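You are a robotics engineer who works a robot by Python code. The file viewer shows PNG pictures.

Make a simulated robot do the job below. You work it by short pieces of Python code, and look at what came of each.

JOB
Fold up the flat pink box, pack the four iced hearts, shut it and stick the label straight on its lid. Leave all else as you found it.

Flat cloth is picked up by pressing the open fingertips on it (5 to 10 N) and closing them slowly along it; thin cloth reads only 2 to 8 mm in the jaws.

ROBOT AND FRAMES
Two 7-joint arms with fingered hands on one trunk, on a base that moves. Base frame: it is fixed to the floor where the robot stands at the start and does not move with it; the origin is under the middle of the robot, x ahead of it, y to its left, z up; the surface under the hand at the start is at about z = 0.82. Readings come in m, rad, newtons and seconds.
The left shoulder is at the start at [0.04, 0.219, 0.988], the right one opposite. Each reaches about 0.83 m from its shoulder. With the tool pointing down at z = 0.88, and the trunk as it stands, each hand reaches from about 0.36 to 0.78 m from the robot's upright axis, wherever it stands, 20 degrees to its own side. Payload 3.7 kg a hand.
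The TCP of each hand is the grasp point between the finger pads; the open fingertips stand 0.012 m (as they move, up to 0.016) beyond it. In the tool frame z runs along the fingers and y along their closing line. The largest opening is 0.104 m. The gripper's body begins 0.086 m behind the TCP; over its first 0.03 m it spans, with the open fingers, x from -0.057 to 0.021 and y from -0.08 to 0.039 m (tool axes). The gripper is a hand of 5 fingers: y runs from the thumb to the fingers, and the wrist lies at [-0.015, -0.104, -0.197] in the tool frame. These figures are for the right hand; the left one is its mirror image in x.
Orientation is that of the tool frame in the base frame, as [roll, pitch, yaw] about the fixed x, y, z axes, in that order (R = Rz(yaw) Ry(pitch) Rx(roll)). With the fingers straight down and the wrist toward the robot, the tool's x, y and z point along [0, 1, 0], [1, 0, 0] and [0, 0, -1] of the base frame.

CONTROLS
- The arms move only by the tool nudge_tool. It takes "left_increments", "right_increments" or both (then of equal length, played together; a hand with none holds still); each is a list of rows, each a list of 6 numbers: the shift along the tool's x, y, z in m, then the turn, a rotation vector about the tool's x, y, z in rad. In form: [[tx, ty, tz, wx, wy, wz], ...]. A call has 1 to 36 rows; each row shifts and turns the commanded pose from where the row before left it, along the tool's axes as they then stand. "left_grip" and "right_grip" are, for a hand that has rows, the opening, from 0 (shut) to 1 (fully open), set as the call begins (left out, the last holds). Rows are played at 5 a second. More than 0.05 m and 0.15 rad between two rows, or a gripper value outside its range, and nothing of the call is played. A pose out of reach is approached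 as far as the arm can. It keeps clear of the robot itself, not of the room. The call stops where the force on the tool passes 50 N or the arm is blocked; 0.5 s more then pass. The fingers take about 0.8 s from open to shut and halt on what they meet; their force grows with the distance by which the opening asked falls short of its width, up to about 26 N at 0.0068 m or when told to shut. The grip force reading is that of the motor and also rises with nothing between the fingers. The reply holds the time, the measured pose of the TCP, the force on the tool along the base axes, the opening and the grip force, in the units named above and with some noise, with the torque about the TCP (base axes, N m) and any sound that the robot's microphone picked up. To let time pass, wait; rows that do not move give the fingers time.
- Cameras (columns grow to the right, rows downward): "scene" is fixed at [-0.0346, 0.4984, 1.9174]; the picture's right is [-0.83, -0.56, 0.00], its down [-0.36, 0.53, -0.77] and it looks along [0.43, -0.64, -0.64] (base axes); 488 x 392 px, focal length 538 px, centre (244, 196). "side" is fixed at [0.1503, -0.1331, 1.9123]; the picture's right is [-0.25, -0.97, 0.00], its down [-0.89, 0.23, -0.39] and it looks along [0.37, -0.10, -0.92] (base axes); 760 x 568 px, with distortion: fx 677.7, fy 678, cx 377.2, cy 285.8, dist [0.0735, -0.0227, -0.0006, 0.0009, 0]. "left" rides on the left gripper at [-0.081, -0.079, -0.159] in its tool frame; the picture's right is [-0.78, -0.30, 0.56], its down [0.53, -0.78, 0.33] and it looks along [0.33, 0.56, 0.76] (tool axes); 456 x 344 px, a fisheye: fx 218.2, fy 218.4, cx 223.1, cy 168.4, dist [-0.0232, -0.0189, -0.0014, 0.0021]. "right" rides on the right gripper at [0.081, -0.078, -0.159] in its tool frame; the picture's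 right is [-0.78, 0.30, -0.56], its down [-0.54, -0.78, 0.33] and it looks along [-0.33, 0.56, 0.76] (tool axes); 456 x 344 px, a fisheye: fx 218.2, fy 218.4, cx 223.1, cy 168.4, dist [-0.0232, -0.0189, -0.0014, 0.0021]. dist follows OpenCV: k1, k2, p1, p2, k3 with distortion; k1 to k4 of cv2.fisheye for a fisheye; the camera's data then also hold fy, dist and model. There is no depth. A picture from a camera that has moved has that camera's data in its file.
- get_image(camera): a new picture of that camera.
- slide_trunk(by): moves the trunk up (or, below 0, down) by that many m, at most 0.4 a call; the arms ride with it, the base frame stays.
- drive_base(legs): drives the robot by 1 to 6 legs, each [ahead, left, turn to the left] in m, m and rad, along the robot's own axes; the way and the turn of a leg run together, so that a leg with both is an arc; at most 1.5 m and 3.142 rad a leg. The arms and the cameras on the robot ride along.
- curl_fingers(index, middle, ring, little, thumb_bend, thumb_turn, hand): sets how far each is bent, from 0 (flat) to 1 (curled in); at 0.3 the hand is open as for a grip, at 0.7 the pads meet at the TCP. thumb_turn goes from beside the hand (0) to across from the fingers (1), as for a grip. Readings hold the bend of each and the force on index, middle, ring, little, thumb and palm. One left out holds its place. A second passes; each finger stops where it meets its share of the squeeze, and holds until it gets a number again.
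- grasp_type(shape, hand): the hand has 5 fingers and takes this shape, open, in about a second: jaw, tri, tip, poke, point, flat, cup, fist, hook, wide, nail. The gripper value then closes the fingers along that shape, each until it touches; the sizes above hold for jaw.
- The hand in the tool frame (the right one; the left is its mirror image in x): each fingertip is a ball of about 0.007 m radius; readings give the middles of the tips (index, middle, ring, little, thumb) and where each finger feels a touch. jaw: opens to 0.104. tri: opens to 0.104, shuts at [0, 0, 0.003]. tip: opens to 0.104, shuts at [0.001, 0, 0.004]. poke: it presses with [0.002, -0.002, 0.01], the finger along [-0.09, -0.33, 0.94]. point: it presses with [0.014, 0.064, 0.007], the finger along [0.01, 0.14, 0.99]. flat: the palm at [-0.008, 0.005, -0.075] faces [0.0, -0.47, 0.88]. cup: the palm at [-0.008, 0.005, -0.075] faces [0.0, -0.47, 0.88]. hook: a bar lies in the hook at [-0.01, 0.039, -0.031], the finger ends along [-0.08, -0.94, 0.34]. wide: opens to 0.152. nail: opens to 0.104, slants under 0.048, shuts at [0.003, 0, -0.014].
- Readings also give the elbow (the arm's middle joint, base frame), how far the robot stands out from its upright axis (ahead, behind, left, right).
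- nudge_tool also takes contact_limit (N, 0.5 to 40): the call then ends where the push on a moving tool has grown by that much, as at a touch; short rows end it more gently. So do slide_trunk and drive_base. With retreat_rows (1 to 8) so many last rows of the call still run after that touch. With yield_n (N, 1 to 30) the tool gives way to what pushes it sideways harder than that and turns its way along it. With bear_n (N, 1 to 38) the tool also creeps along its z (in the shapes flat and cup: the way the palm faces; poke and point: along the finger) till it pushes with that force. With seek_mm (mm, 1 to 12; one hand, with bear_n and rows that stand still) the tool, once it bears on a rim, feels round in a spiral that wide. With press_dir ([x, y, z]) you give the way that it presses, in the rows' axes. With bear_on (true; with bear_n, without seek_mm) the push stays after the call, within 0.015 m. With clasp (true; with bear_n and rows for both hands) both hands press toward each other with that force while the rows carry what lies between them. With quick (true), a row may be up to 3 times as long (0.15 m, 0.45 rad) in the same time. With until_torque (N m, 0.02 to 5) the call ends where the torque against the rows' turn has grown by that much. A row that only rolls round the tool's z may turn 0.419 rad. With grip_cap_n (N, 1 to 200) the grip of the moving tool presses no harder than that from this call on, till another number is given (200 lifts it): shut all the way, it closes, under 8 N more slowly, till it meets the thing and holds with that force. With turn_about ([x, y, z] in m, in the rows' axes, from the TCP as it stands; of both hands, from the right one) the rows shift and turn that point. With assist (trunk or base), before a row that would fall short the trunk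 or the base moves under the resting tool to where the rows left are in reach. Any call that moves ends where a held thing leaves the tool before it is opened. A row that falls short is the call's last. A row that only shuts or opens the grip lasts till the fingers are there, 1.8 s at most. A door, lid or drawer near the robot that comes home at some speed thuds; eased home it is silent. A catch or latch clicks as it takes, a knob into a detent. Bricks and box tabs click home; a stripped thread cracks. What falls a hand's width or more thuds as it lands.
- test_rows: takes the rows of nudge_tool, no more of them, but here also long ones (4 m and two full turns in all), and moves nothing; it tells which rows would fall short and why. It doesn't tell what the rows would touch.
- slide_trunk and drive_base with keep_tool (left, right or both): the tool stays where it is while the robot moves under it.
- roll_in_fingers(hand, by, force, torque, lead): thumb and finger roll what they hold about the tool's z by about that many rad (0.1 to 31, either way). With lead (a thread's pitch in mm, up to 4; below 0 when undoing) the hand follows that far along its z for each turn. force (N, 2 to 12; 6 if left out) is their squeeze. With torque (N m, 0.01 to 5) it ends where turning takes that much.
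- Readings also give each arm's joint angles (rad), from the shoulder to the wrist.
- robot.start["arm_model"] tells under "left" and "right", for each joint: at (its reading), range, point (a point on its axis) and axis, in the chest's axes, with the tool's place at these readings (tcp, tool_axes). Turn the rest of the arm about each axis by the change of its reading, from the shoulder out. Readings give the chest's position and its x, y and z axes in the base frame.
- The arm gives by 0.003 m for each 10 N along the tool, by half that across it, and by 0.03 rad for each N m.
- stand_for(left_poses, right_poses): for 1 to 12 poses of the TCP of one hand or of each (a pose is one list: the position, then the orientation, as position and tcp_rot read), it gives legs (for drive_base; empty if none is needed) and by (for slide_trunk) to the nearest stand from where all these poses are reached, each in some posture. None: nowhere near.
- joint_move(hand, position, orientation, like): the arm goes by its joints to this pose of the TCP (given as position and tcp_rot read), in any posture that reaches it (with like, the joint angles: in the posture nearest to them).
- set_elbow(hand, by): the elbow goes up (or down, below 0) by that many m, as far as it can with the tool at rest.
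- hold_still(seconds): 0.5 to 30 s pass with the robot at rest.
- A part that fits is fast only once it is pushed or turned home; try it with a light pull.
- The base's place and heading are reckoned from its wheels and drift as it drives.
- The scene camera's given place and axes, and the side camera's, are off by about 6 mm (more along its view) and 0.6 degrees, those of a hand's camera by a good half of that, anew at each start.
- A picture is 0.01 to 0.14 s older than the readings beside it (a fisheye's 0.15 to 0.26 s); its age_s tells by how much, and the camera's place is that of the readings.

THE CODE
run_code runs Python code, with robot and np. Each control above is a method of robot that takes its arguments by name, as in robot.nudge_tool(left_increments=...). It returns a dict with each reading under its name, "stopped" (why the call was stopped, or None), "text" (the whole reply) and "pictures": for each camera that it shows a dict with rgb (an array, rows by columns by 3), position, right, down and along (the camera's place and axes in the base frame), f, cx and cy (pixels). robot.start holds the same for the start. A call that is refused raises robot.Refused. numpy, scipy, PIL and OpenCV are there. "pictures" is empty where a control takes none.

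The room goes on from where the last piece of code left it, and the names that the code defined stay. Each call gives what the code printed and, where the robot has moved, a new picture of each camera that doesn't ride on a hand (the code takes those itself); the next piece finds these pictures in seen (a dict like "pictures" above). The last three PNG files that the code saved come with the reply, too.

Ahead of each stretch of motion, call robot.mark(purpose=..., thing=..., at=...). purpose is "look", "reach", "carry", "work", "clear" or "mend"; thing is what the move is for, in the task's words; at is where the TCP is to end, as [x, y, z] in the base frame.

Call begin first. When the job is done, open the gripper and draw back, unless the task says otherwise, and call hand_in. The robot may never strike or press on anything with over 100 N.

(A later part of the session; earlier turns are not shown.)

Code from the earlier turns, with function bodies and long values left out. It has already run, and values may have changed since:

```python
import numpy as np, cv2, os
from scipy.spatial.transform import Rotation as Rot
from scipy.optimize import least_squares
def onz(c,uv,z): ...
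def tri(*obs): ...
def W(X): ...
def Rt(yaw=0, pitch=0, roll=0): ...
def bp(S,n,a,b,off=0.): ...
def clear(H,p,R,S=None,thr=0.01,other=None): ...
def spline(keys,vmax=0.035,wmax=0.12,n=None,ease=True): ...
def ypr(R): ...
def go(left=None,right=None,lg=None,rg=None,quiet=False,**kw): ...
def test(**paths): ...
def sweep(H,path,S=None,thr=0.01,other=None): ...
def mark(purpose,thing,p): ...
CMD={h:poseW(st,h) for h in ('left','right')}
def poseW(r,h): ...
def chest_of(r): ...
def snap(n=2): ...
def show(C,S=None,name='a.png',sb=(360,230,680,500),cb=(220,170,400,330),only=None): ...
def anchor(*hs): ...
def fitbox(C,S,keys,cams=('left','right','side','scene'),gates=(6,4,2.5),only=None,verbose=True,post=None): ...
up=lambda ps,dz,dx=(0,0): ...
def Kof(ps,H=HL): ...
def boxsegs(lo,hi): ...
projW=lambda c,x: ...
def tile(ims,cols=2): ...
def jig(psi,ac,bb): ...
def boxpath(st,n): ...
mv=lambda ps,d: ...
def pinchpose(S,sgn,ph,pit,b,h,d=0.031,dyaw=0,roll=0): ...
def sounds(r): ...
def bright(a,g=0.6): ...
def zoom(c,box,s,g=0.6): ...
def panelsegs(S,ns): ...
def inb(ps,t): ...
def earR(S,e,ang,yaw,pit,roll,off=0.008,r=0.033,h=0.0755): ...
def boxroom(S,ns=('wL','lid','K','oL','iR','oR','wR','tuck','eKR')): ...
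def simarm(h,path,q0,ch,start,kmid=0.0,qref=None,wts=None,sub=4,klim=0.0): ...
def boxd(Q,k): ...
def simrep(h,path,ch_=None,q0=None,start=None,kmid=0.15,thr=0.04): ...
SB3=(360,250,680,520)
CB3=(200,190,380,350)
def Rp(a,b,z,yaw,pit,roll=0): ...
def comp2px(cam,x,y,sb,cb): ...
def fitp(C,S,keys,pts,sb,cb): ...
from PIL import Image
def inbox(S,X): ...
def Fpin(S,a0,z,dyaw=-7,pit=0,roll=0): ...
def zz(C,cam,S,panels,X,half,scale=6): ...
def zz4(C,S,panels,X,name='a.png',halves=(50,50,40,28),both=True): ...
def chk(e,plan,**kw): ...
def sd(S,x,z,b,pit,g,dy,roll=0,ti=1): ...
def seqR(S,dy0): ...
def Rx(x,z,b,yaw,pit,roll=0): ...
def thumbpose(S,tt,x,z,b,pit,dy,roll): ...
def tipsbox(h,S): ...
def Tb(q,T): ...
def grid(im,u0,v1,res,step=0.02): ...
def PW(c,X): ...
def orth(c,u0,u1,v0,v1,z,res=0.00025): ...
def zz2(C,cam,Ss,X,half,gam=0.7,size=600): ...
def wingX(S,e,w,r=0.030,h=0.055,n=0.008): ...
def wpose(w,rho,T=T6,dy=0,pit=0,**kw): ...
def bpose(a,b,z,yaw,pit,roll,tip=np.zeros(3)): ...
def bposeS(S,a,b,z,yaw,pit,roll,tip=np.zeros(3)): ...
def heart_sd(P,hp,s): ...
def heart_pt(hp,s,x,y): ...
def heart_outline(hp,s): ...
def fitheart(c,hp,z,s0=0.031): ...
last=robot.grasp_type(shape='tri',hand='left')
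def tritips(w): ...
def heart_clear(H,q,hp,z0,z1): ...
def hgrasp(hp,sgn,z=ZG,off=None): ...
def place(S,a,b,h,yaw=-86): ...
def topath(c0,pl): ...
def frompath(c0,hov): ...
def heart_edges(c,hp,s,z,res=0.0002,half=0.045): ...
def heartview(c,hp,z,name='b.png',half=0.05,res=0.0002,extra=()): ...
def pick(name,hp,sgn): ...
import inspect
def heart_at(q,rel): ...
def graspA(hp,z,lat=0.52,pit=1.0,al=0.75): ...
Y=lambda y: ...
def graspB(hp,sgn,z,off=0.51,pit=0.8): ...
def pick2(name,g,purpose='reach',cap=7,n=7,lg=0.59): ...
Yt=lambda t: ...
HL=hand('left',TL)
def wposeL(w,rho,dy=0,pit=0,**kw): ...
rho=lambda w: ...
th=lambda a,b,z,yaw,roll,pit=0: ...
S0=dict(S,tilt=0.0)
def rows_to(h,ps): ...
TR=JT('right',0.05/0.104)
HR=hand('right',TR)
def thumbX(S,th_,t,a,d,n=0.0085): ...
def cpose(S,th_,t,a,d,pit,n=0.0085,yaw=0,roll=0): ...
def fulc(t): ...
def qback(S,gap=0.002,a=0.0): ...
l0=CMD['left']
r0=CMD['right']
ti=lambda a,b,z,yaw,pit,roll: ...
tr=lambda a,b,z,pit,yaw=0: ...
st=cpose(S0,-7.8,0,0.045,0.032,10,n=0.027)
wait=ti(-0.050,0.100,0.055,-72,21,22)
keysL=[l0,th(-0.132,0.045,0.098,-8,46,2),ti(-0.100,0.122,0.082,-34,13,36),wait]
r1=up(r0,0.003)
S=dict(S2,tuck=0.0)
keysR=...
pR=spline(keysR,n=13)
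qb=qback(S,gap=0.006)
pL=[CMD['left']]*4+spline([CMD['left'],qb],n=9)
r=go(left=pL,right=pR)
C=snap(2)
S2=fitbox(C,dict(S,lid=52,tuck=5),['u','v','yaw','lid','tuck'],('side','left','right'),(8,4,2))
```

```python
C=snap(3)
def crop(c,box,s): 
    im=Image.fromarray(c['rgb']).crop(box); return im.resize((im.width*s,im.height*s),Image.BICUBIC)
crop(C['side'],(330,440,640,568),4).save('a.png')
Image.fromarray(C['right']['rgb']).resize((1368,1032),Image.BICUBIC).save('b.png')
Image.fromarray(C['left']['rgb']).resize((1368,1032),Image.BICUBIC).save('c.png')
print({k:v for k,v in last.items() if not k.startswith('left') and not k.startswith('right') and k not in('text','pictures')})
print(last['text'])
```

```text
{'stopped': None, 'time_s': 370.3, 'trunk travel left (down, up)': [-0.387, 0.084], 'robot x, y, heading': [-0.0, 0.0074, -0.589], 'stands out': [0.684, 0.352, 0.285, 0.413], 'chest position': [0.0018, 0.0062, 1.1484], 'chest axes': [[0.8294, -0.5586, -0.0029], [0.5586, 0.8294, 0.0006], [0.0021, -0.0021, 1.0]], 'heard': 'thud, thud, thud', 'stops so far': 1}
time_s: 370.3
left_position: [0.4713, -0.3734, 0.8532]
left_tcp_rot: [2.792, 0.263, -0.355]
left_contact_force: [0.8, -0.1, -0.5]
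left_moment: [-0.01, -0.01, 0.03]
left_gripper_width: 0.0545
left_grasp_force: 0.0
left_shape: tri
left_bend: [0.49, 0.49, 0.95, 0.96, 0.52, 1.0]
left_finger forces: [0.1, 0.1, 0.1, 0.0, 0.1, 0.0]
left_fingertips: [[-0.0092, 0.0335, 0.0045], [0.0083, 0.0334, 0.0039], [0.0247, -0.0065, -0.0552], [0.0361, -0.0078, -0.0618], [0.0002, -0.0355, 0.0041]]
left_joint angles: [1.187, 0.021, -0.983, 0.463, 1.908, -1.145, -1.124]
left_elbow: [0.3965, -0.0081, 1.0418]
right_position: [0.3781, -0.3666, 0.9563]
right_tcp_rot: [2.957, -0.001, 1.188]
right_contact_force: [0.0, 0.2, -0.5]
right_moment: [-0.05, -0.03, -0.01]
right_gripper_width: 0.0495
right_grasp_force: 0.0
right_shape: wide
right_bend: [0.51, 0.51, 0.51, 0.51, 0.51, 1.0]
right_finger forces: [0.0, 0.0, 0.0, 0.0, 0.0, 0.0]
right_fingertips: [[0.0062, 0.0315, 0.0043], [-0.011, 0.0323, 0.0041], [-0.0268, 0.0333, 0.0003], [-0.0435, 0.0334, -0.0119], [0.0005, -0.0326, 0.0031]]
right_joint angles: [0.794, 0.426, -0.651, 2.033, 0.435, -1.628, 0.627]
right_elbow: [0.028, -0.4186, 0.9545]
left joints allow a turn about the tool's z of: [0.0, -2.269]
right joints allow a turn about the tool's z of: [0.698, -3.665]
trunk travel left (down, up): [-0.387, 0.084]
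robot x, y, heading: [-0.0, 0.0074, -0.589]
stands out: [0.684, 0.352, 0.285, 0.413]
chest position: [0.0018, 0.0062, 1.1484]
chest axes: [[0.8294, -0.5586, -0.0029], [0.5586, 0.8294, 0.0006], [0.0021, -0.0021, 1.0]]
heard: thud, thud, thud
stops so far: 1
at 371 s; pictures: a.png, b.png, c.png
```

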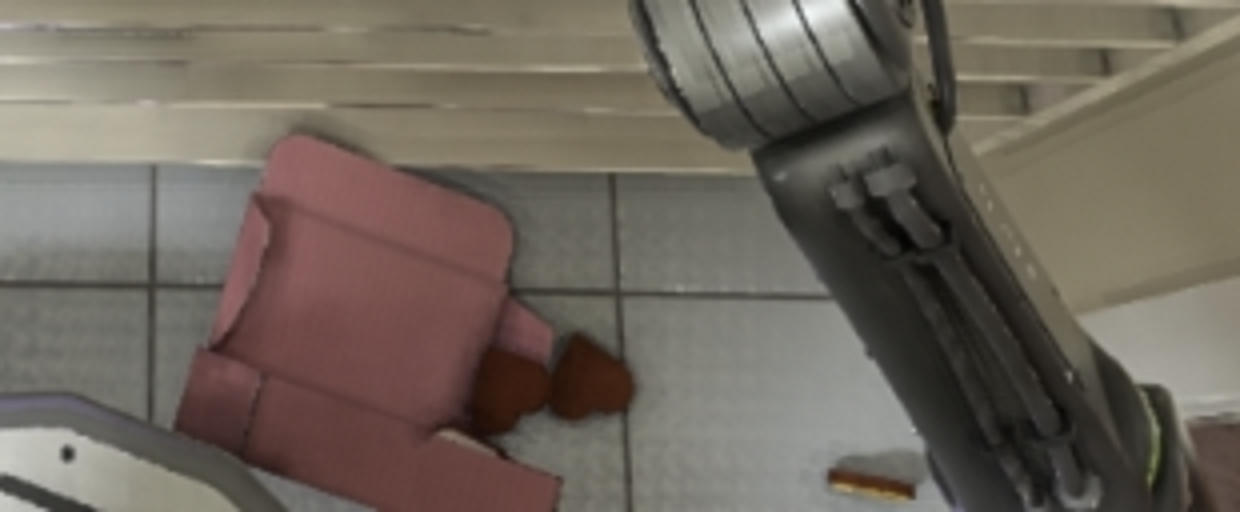

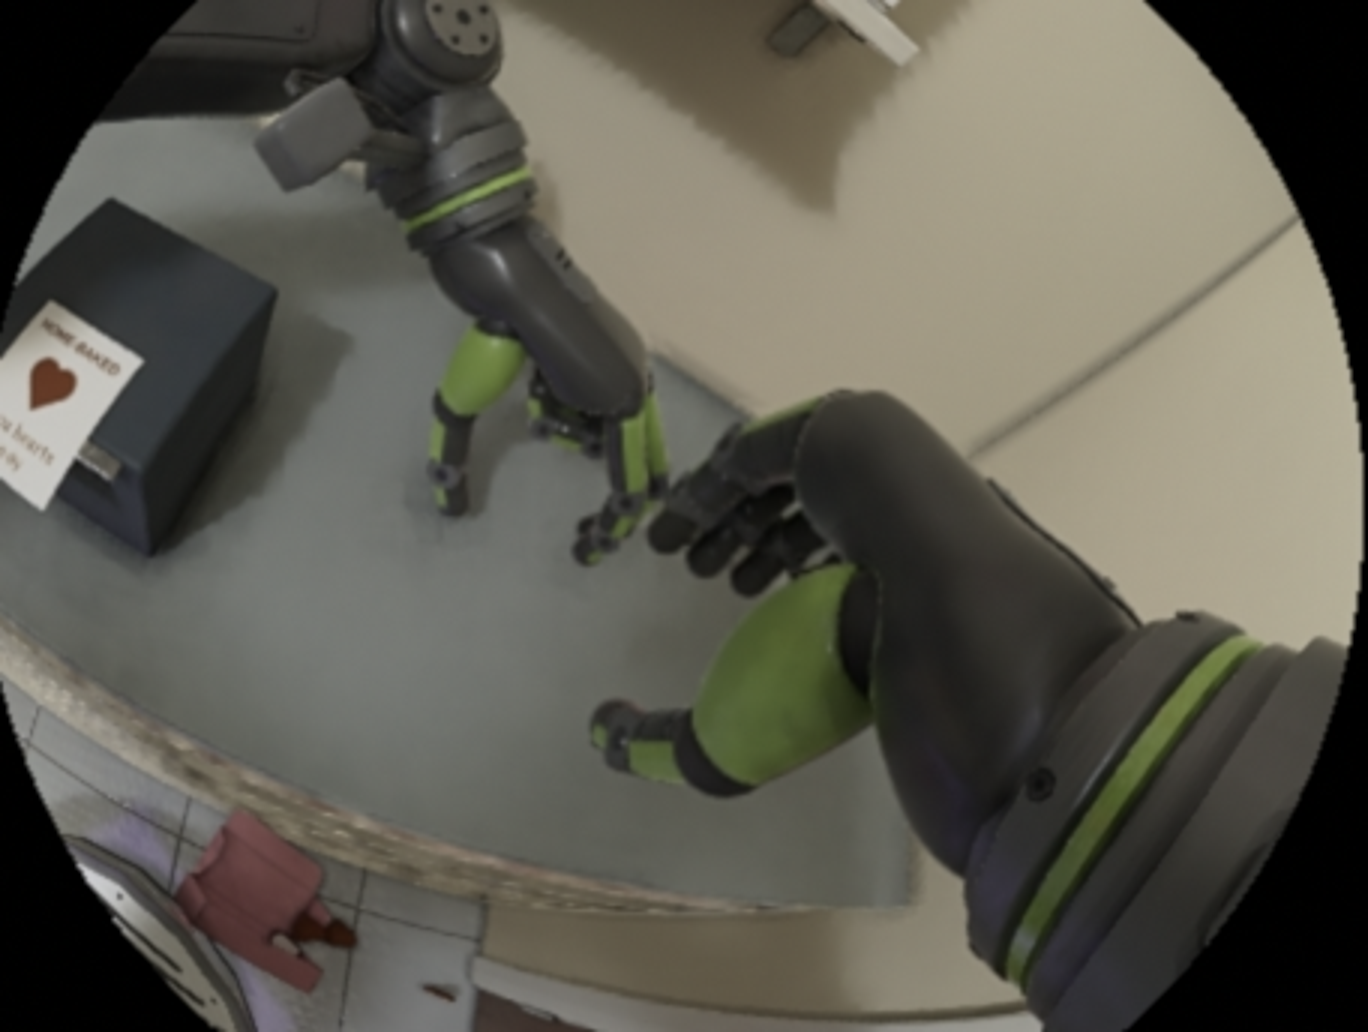

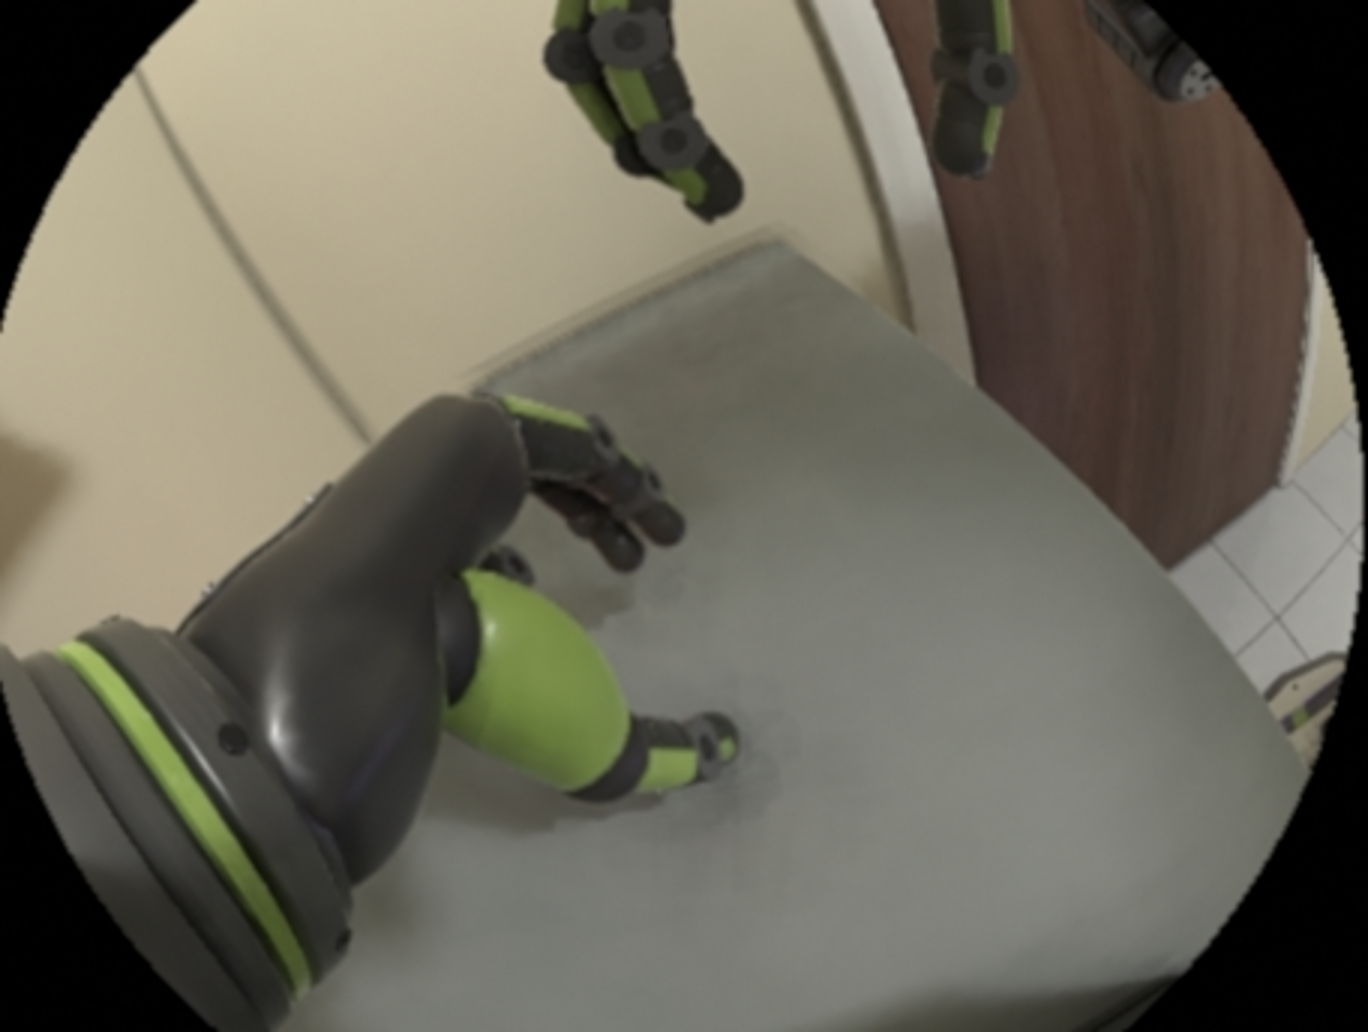

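```python
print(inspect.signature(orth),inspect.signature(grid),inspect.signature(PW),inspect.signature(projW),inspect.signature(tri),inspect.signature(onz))
def gam(im,g=0.7): return (255*(np.asarray(im)/255.)**g).astype(np.uint8)
def ogrid(c,u0,u1,v0,v1,z,res,step=0.05,g=0.75):
    im=gam(orth(c,u0,u1,v0,v1,z,res),g).copy()
    for u in np.arange(np.ceil(u0/step)*step,u1,step):
        x=int((u-u0)/res); cv2.line(im,(x,0),(x,8),(255,255,0),1); cv2.putText(im,'%.2f'%u,(x-14,20),0,0.35,(255,255,0),1)
        for v in np.arange(np.ceil(v0/step)*step,v1,step): cv2.circle(im,(x,int((v1-v)/res)),1,(255,255,0),-1)
    for v in np.arange(np.ceil(v0/step)*step,v1,step):
        y=int((v1-v)/res); cv2.putText(im,'%.2f'%v,(0,y+4),0,0.35,(255,255,0),1)
    return im
a=ogrid(C['side'],-0.1,0.65,0.05,0.55,0.0,0.0008); b=ogrid(C['right'],-0.1,0.65,0.05,0.55,0.0,0.0008)
Image.fromarray(np.vstack([a,b])).save('a.png')
print(W(np.array([0,0.0074,0])),W(np.array([1.,0,0])))
am=robot.start['arm_model']
for h in ('left','right'): print(h,am[h])
print(robot.start['text'][:3000])
```

```text
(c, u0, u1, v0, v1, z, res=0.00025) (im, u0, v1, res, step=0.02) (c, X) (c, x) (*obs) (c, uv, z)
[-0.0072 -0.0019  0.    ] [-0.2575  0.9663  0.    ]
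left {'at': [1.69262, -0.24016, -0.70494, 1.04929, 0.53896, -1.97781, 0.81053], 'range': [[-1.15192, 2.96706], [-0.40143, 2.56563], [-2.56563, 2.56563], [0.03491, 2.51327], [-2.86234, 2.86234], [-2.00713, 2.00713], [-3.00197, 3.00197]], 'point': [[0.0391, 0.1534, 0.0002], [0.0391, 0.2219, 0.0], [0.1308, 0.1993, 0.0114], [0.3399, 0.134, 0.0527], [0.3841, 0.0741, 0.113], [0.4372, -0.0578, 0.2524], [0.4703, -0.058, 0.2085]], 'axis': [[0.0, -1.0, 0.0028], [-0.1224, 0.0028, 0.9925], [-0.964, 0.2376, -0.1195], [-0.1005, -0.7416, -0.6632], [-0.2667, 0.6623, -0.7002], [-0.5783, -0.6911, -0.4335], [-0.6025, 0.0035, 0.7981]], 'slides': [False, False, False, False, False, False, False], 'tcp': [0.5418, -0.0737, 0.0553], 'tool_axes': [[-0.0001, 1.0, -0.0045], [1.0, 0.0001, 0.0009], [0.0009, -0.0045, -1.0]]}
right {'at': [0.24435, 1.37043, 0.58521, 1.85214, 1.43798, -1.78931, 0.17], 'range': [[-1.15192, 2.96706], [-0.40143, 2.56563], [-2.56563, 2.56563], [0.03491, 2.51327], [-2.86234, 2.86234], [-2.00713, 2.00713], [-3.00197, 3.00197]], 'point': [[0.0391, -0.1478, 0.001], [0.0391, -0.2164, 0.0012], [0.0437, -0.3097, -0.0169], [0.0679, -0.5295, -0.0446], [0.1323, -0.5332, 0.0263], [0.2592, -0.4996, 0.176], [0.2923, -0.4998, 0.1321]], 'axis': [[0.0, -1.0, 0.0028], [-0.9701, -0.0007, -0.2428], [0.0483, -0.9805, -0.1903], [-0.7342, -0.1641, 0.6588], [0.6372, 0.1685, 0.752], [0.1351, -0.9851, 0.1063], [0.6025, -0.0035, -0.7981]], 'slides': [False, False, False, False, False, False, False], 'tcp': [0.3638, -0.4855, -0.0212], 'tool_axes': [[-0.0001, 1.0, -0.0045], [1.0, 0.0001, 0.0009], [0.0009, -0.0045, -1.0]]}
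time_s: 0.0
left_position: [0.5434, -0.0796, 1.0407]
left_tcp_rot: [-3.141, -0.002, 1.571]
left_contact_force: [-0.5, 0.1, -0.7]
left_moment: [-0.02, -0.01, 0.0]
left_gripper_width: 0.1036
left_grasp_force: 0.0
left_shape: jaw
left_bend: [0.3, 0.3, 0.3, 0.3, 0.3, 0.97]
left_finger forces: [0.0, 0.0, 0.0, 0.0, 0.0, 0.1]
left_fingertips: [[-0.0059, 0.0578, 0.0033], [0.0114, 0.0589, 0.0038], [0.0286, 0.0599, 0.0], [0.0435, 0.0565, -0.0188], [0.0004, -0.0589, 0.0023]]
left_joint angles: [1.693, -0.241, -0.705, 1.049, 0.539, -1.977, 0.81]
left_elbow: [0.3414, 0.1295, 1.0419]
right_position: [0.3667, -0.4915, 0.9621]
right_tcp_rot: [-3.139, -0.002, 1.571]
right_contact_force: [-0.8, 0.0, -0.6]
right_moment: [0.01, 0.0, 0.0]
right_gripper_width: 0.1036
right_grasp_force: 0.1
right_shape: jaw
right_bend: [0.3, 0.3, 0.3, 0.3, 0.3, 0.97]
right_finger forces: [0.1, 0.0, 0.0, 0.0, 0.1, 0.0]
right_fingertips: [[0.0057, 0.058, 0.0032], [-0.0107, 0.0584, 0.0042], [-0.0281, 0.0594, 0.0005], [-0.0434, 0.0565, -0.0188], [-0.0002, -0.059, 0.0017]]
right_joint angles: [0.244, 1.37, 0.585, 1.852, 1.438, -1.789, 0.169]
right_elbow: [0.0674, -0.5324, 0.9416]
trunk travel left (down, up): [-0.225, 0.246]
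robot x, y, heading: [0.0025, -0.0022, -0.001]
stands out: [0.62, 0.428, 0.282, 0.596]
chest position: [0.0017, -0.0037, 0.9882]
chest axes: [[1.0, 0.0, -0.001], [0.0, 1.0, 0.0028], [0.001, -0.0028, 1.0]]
at 371 s; pictures: a.png
```

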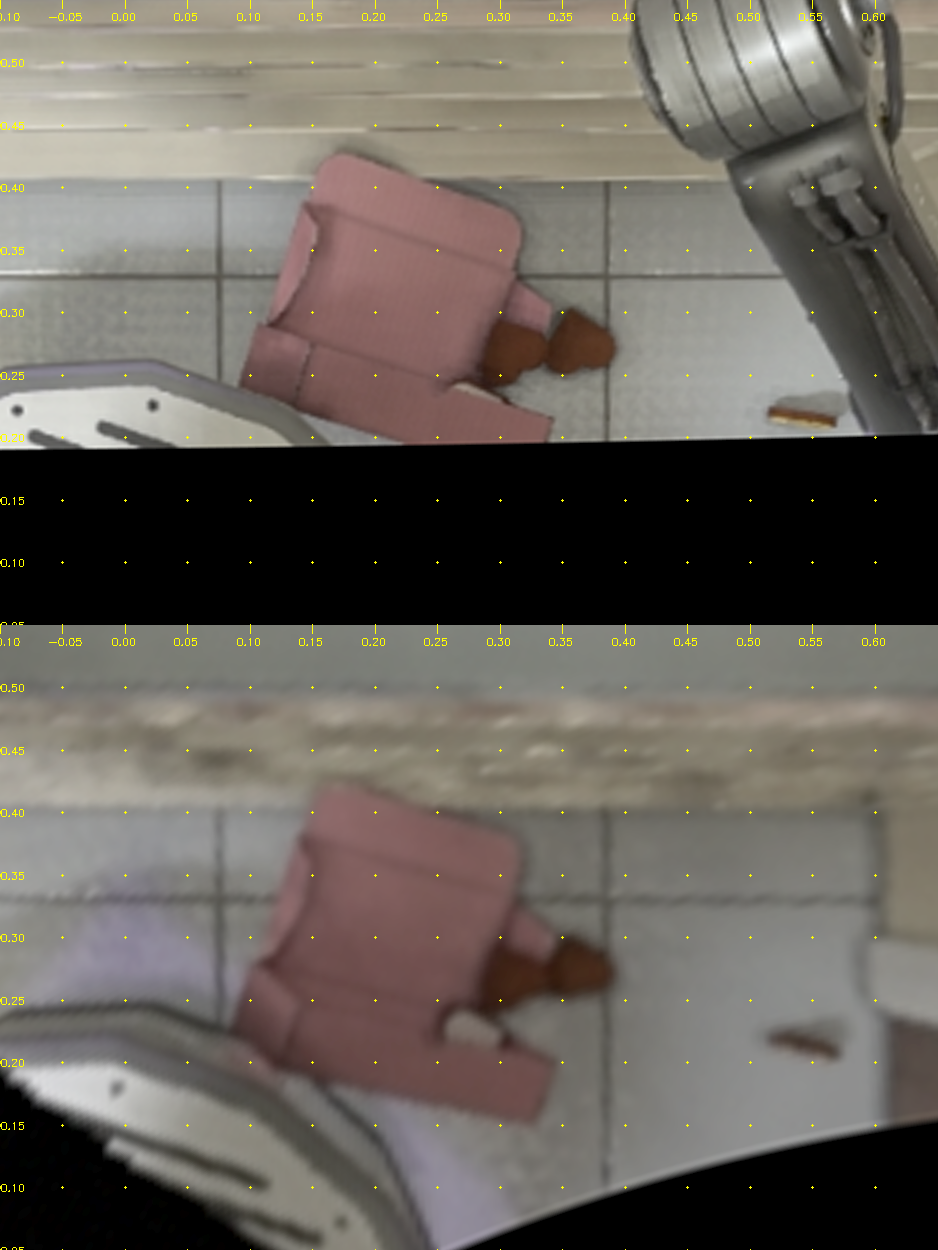

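```python
def chestW():
    c,A=chest_of(last); return c,A   # W frame: position, columns = axes
cW,AW=chestW(); print(cW,AW)
anchor('left','right')
l0=CMD['left']; r0=CMD['right']
keysL=[l0,(np.array([0.225,0.535,0.915]),Rt(-88,17,12)),(np.array([0.10,0.48,0.975]),Rt(-52,16,4)),(np.array([-0.075,0.425,0.985]),Rt(-15,18,0))]
keysR=[r0,(np.array([0.285,0.36,0.945]),Rt(-10,10,0)),(np.array([0.315,0.275,0.86]),Rt(-14,8,0)),(np.array([0.325,0.235,0.66]),Rt(-15,0,0))]
pL=spline(keysL,n=16); pR=spline(keysR,n=16)
sweep(HL,pL,None,0.04); sweep(HR,pR,None,0.06)
print(min(v for a,b in zip(pL,pR) for k,v in clear(HL,*a,None,0.5,other=(HR,*b)).items() if 'other' in str(k)))
simrep('left',pL); simrep('right',pR); test(left=pL,right=pR)
```

```text
[-0.0071 -0.0005  1.1484] [[ 0.3357 -0.9419  0.0015]
 [ 0.9419  0.3357  0.0026]
 [-0.0029  0.0006  1.    ]]
(h, path, q0, ch, start, kmid=0.0, qref=None, wts=None, sub=4, klim=0.0)
clear(16 rows): counter/thumb:30@0 ledge/flange:39@2 ledge/wrist:6@1
clear(16 rows): 
0.050275946048839296
left margin -0.17@15 links: ledge:12@1 | end elbow [-0.35   0.309  0.949] q [ 0.53  0.73 -0.46  2.68  0.35 -1.95  0.94]
right margin -0.00@7 links:  | end elbow [ 0.367 -0.155  0.9  ] q [-0.3   0.65 -0.36  2.05  0.1  -0.93  0.61]
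test: left hand would fall short: row 14, 15, 16 (row 14: joint 4 at its end (1 is at the shoulder); short by 0.023 m and 0.07 rad; the last pose is in reach with the trunk moved by -0.15 m; with assist the robot looks for a place from which the rows are in reach)
right hand would fall short: row 8 (row 8: joint 4 at its end (1 is at the shoulder); short by 0.029 m and 0.017 rad; another posture of the arm reaches the last pose; with assist the robot looks for a place from which the rows are in reach)
left fingertips at the last pose, as now bent (base frame): [[0.456, -0.057, 0.992], [0.464, -0.042, 0.992], [0.422, 0.001, 1.035], [0.425, 0.012, 1.041], [0.403, -0.017, 0.97]]
right fingertips at the last pose, as now bent (base frame): [[0.179, -0.382, 0.655], [0.171, -0.397, 0.655], [0.164, -0.411, 0.659], [0.157, -0.426, 0.671], [0.12, -0.355, 0.655]]
at 371 s; pictures: scene, side
```

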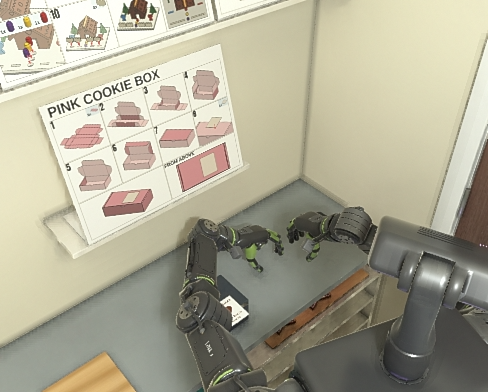

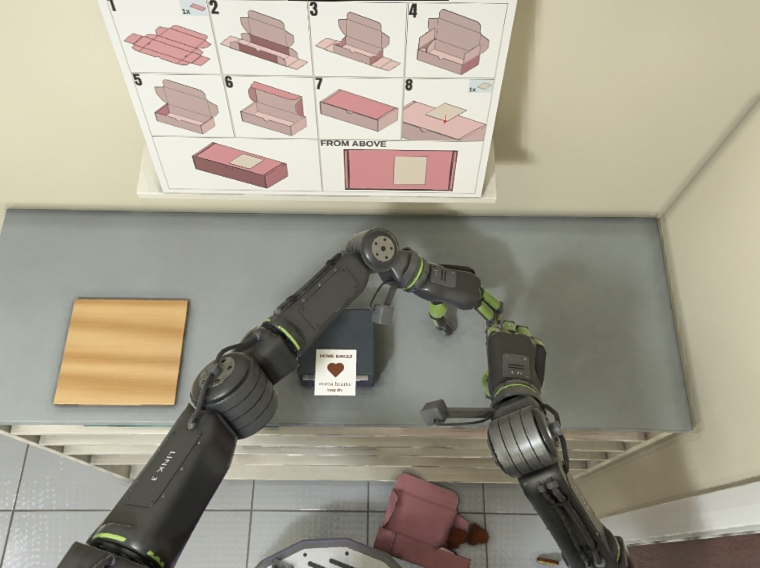

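```python
keysL=[l0,(np.array([0.228,0.515,0.895]),Rt(-88,19,8)),(np.array([0.135,0.485,0.968]),Rt(-58,17,2)),(np.array([-0.01,0.49,0.985]),Rt(-25,15,0))]
pL=spline(keysL,n=13)
sweep(HL,pL,None,0.04)
print(min(v for a in pL for k,v in clear(HL,*a,None,0.5,other=(HR,*r0)).items() if 'other' in str(k)))
simrep('left',pL); test(left=pL)
def basepose():
    x,y,h=last['robot x, y, heading']; p=W(np.array([x,y,0.])); d=W(np.array([np.cos(h),np.sin(h),0.])); return np.array([p[0],p[1],np.degrees(np.arctan2(-d[0],d[1]))])
def leg(b0,b1):
    th=np.radians(b1[2]-b0[2]); y=np.radians(b0[2]); f=np.array([-np.sin(y),np.cos(y)]); l=np.array([-np.cos(y),-np.sin(y)])
    d=np.array(b1[:2])-np.array(b0[:2]); n=np.array([d@f,d@l])
    if abs(th)>1e-4: n=np.linalg.solve(np.array([[np.sin(th),-(1-np.cos(th))],[1-np.cos(th),np.sin(th)]])/th,n)
    return [float(n[0]),float(n[1]),float(th)]
print(basepose(),leg(basepose(),[0.15,-0.115,22]))
```

```text
clear(13 rows): counter/thumb:26@0 ledge/wrist:39@0
-0.01118296134978191
left margin 0.16@12 links:  | end elbow [-0.312  0.342  0.959] q [ 0.7   0.64 -0.54  2.35  0.47 -1.73  0.77]
test: every row is in reach
left fingertips at the last pose, as now bent (base frame): [[0.498, -0.14, 0.99], [0.509, -0.127, 0.99], [0.477, -0.079, 1.036], [0.482, -0.069, 1.043], [0.452, -0.091, 0.972]]
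[ -0.0072  -0.0019 -18.8229] [-0.11992792583046344, -0.15726007090038469, 0.7124933925463454]
at 371 s; pictures: scene, side
```

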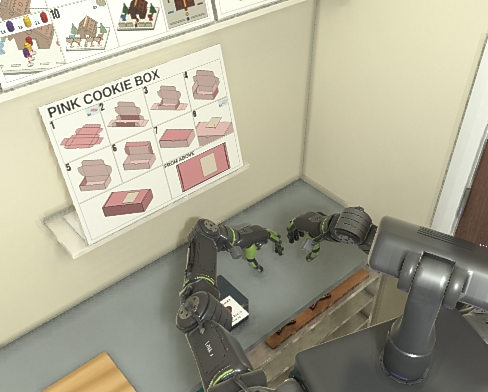

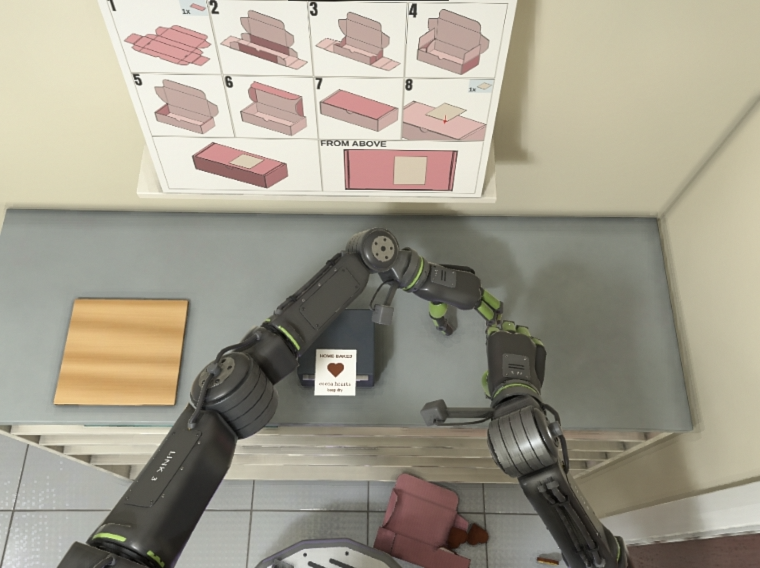

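```python
keysR=[r0,(np.array([0.33,0.425,0.962]),Rt(-22,9,0)),(np.array([0.385,0.385,0.955]),Rt(-35,6,0))]
keysL=[l0,(np.array([0.215,0.525,0.895]),Rt(-86,19,8)),(np.array([0.125,0.495,0.968]),Rt(-58,17,2)),(np.array([-0.01,0.49,0.985]),Rt(-25,15,0))]
pL=spline(keysL,n=13); pR=spline(keysR,n=8); pR+= [pR[-1]]*5
sweep(HL,pL,None,0.04)
dmin=min(v for a,b in zip(pL,pR) for k,v in clear(HL,*a,None,0.5,other=(HR,*b)).items() if 'other' in str(k)); print(dmin)
simrep('left',pL); o=simrep('right',pR); test(left=pL,right=pR)
```

```text
clear(13 rows): counter/thumb:24@0 ledge/wrist:35@1
0.037056714231264457
left margin 0.16@12 links:  | end elbow [-0.313  0.343  0.961] q [ 0.71  0.64 -0.54  2.35  0.47 -1.73  0.77]
right margin 0.12@12 links:  | end elbow [0.421 0.08  0.942] q [ 0.65  0.55 -0.38  2.13  0.32 -1.89  0.75]
test: every row is in reach
left fingertips at the last pose, as now bent (base frame): [[0.498, -0.14, 0.99], [0.509, -0.127, 0.99], [0.477, -0.079, 1.036], [0.482, -0.069, 1.042], [0.452, -0.091, 0.972]]
right fingertips at the last pose, as now bent (base frame): [[0.302, -0.488, 0.954], [0.289, -0.499, 0.954], [0.277, -0.51, 0.958], [0.265, -0.52, 0.97], [0.256, -0.442, 0.948]]
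at 371 s; pictures: scene, side
```

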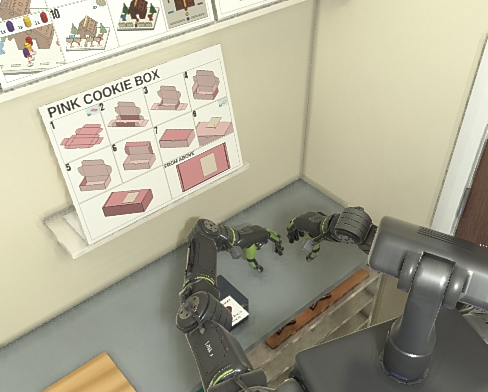

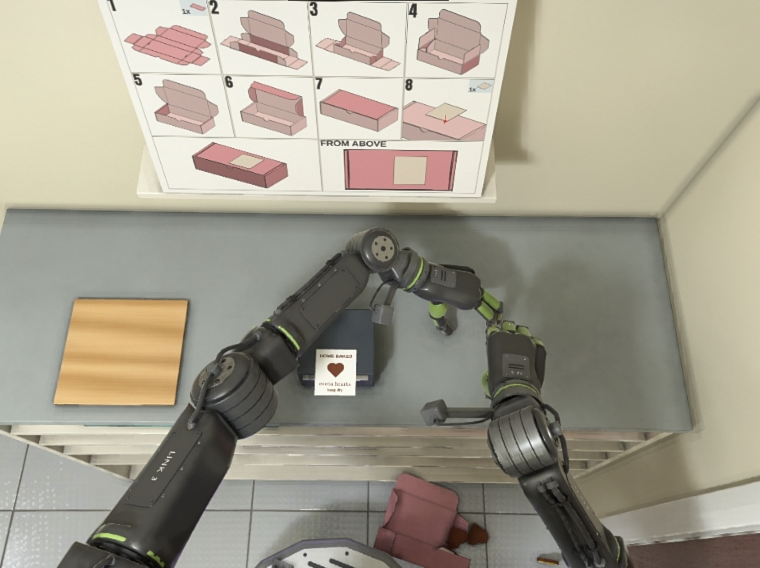

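```python
mark('mend','fallen pink box',pR[-1][0])
r=go(left=pL,right=pR)
C=snap(3); Cfl0=C
Image.fromarray(np.hstack([gam(C['left']['rgb']),gam(C['right']['rgb'])])).resize((1824,688),Image.BICUBIC).save('b.png')
a=ogrid(C['side'],-0.1,0.65,0.0,0.5,0.0,0.0008); b=ogrid(C['right'],-0.1,0.65,0.0,0.5,0.0,0.0008)
Image.fromarray(np.vstack([a,b])).save('a.png')
```

```text
t=374.8 stopped=None
  left p [-0.0126  0.4886  0.9836] ypr [-25.3  15.   -0. ] dcmd [-2.6 -1.4 -1.4] F [-0.4 -0.1  0.1] w 0.0545 ff [0.1, 0.0, 0.1, 0.1, 0.0, 0.0] elb [-0.379  0.362  1.085] m0.16 sw76
  right p [0.3844 0.3833 0.9543] ypr [-35.2   6.2  -0.3] dcmd [-0.6 -1.7 -0.7] F [-0.6  0.6 -0.5] w 0.0495 ff [0.0, 0.0, 0.0, 0.0, 0.0, 0.0] elb [0.437 0.076 0.956] m0.14 sw43
  > left joints allow a turn about the tool's z of: [4.189, -1.571] | right joints allow a turn about the tool's z of: [1.745, -4.014] | stops so far: 1
at 375 s; pictures: scene, side, b.png, a.png
```

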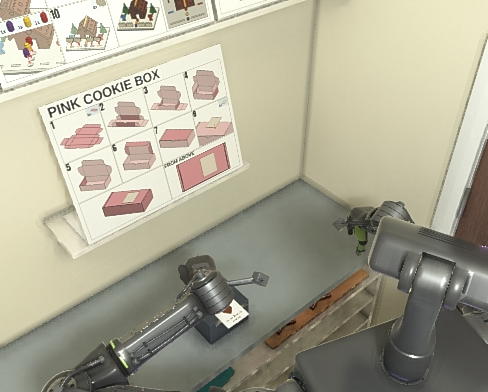

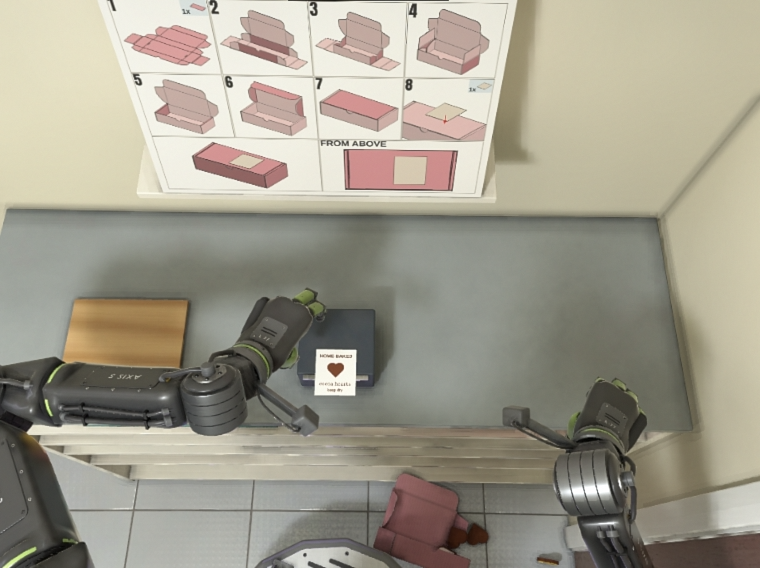

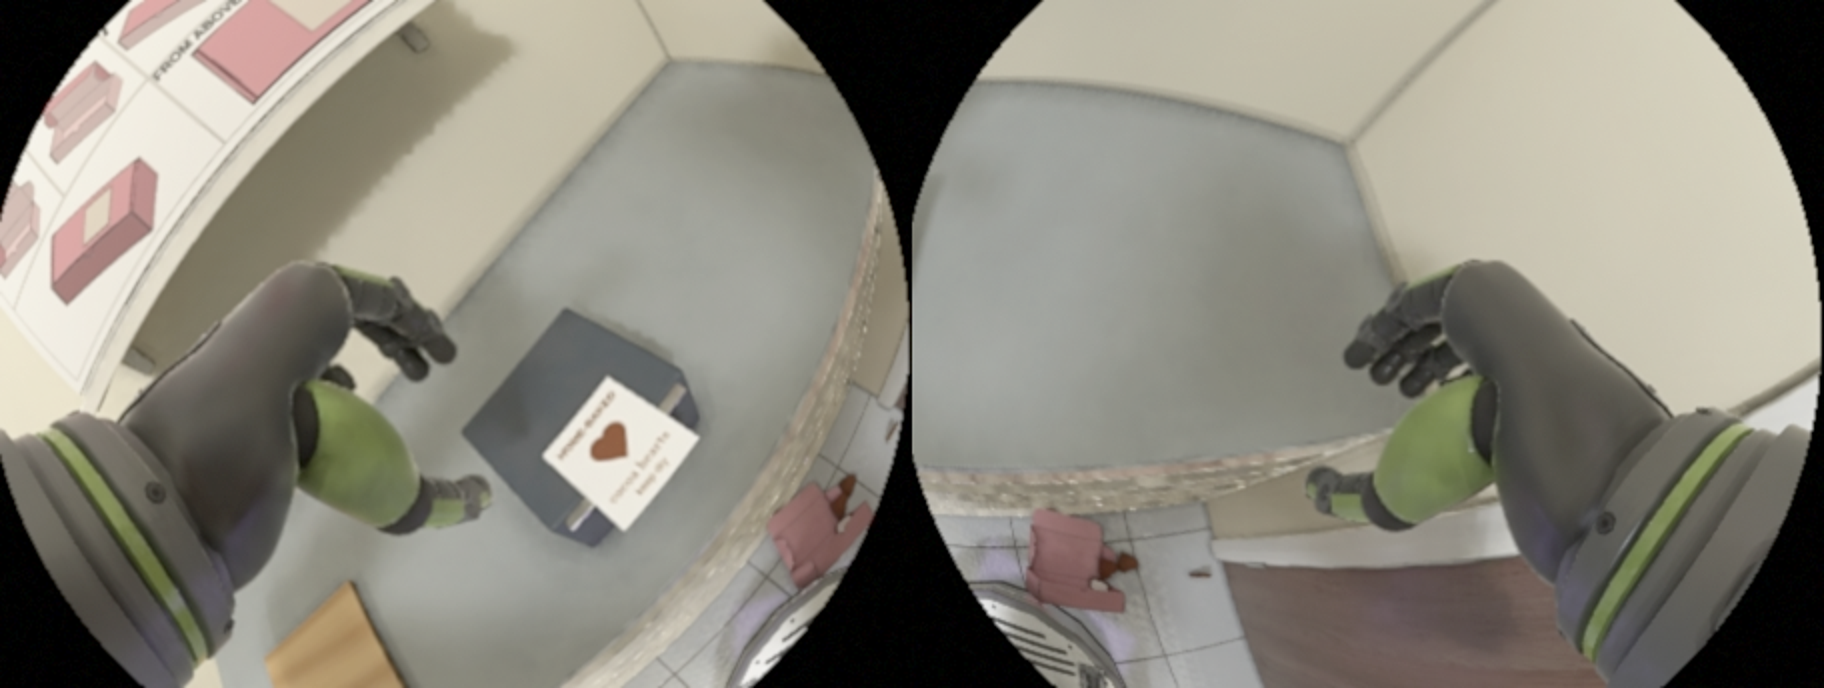

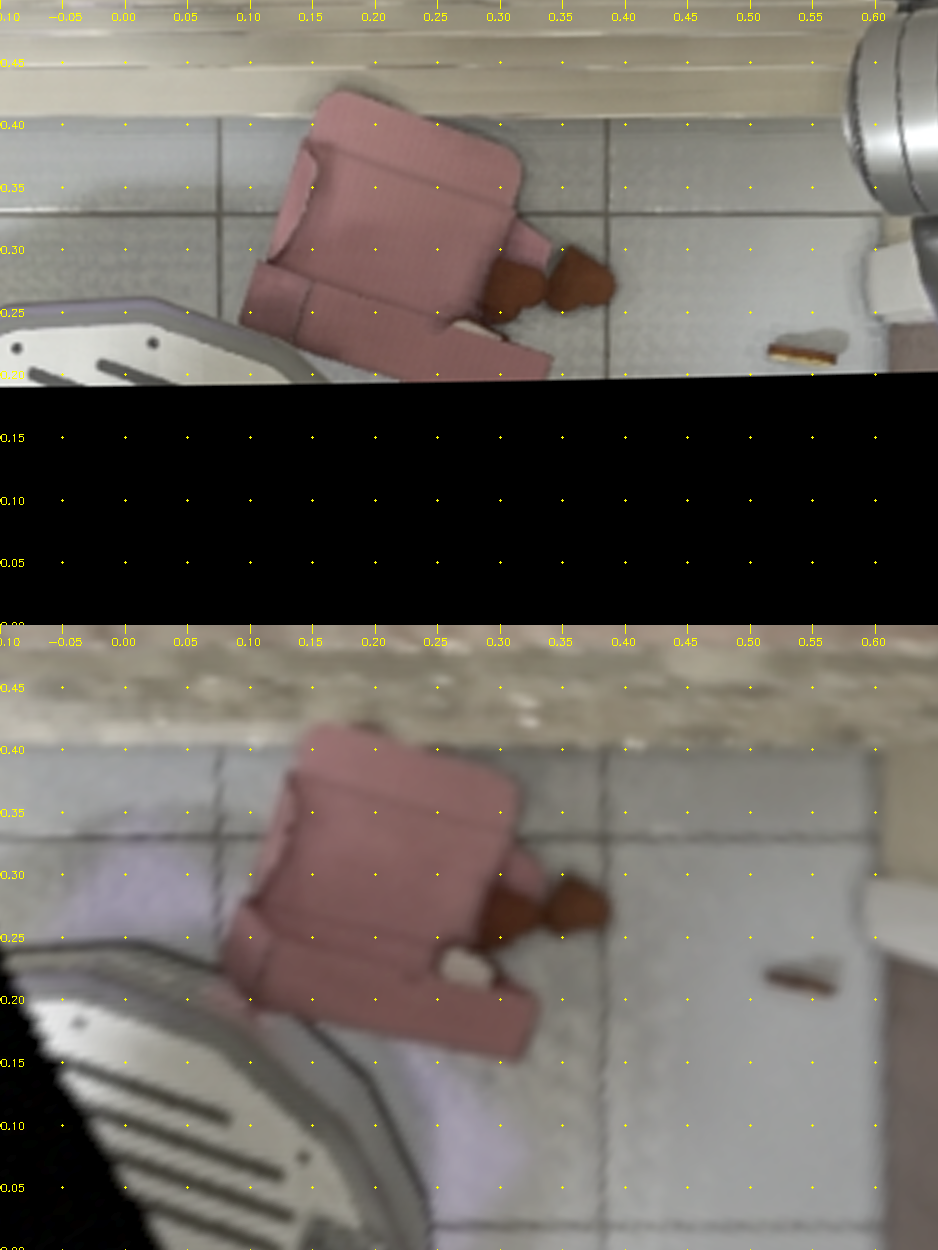

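```python
SI=dict(S,u=0.,v=0.,z=0.,yaw=0.,tilt=0.,bank=0.)
def Rof(S_):
    o=bp(S_,'base',0,0,0); return o,np.array([bp(S_,'base',1,0,0)-o,bp(S_,'base',0,1,0)-o,bp(S_,'base',0,0,1)-o]).T
o,Rr=Rof(dict(SI,yaw=10,tilt=20,bank=30)); print(o)
for seq in ('ZXY','ZYX'): print(seq,Rot.from_matrix(Rr).as_euler(seq,degrees=True))
obs=[('side',('F',-0.1055,-0.1013),(0.148,0.277)),('side',('base',-0.1055,-0.0515),(0.137,0.229)),('side',('F',0.1055,-0.1013),(0.343,0.215)),('side',('K',-0.1055,0.1008),(0.107,0.291)),('side',('base',-0.1055,0.0515),(0.092,0.243)),('side',('lid',-0.097,0.2003),(0.147,0.387)),('side',('lid',0.097,0.2003),(0.312,0.327)),
('right',('F',0.1055,-0.1013),(0.331,0.199)),('right',('base',0.1055,-0.0515),(0.318,0.150)),('right',('K',-0.1055,0.1008),(0.095,0.280)),('right',('lid',-0.097,0.2003),(0.131,0.382)),('right',('base',-0.1055,-0.0515),(0.108,0.203))]
def res(x):
    Rr=Rot.from_euler('ZYX',x[3:6],degrees=True).as_matrix(); out=[]
    for cam,(n,a,b),uv in obs:
        X=x[:3]+Rr@bp(dict(SI,lid=x[6]),n,a,b,0); out+=list(PW(C[cam],X)-PW(C[cam],np.array([*uv,0.])))
    return np.ravel(out)
o=least_squares(res,[0.2,0.21,0.08,-18,20,-90,-7],x_scale=[.01,.01,.01,1,1,1,1]); print(o.x,np.round(o.fun,1))
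Rr=Rot.from_euler('ZYX',o.x[3:6],degrees=True).as_matrix()
for n,a,b in [('base',-0.1055,0.0515),('base',0.1055,0.0515),('base',-0.1055,-0.0515),('base',0.1055,-0.0515),('K',-0.1055,0.1008),('K',0.1055,0.1008),('lid',0.097,0.2003),('tuck',-0.09,0.24),('tuck',0.09,0.24)]: print(n,a,b,(o.x[:3]+Rr@bp(dict(SI,lid=o.x[6]),n,a,b,0)).round(3))
```

```text
[0. 0. 0.]
ZXY [10. 20. 30.]
ZYX [21.1702 28.0243 22.7959]
[  0.2028   0.203    0.0805 -17.1351  23.956  -87.4917  -3.3587] [ 1.3 -0.9 -1.2  0.7 -0.5  0.   0.3 -0.  -0.2  0.3 -0.5 -0.2  0.2  0.1  0.8 -0.6 -0.  -0.2 -0.1 -0.3  0.7  0.1 -0.3  0.6]
base -0.1055 0.0515 [0.091 0.24  0.076]
base 0.1055 0.0515 [ 0.276  0.183 -0.009]
base -0.1055 -0.0515 [0.13  0.223 0.17 ]
base 0.1055 -0.0515 [0.314 0.166 0.085]
K -0.1055 0.1008 [0.107 0.286 0.079]
K 0.1055 0.1008 [ 0.291  0.23  -0.007]
lid 0.097 0.2003 [ 0.313  0.327 -0.004]
tuck -0.09 0.24 [0.161 0.415 0.072]
tuck 0.09 0.24 [ 0.318  0.367 -0.001]
at 375 s; pictures: none, as the robot has not moved
```

```python
mark('mend','fallen pink box',[0.21,0.42,0.955])
lg_=leg(basepose(),[0.15,-0.115,22])
r=robot.drive_base(legs=[lg_]); last=r; print(r['stopped'],basepose(),sounds(r),r['stands out'])
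anchor('left','right'); print(poseW(last,'left')[0],poseW(last,'right')[0],ypr(poseW(last,'right')[1]),W(np.array(last['right_elbow'])),W(np.array(last['left_elbow'])))
C=snap(3)
Image.fromarray(np.hstack([gam(C['left']['rgb']),gam(C['right']['rgb'])])).resize((1824,688),Image.BICUBIC).save('b.png')
a=ogrid(C['side'],-0.1,0.65,0.0,0.5,0.0,0.0008); b=ogrid(C['right'],-0.1,0.65,0.0,0.5,0.0,0.0008)
Image.fromarray(np.vstack([a,b])).save('a.png')
```

```text
None [ 0.1455 -0.1147 21.2269] [] [0.555, 0.352, 0.54, 0.469]
[-0.1739  0.2583  0.9852] [0.1966 0.4327 0.9531] [ 4.9028  6.1073 -0.4011] [0.4358 0.2345 0.9578] [-0.3689 -0.0766  1.0827]
at 377 s; pictures: scene, side, b.png, a.png
```

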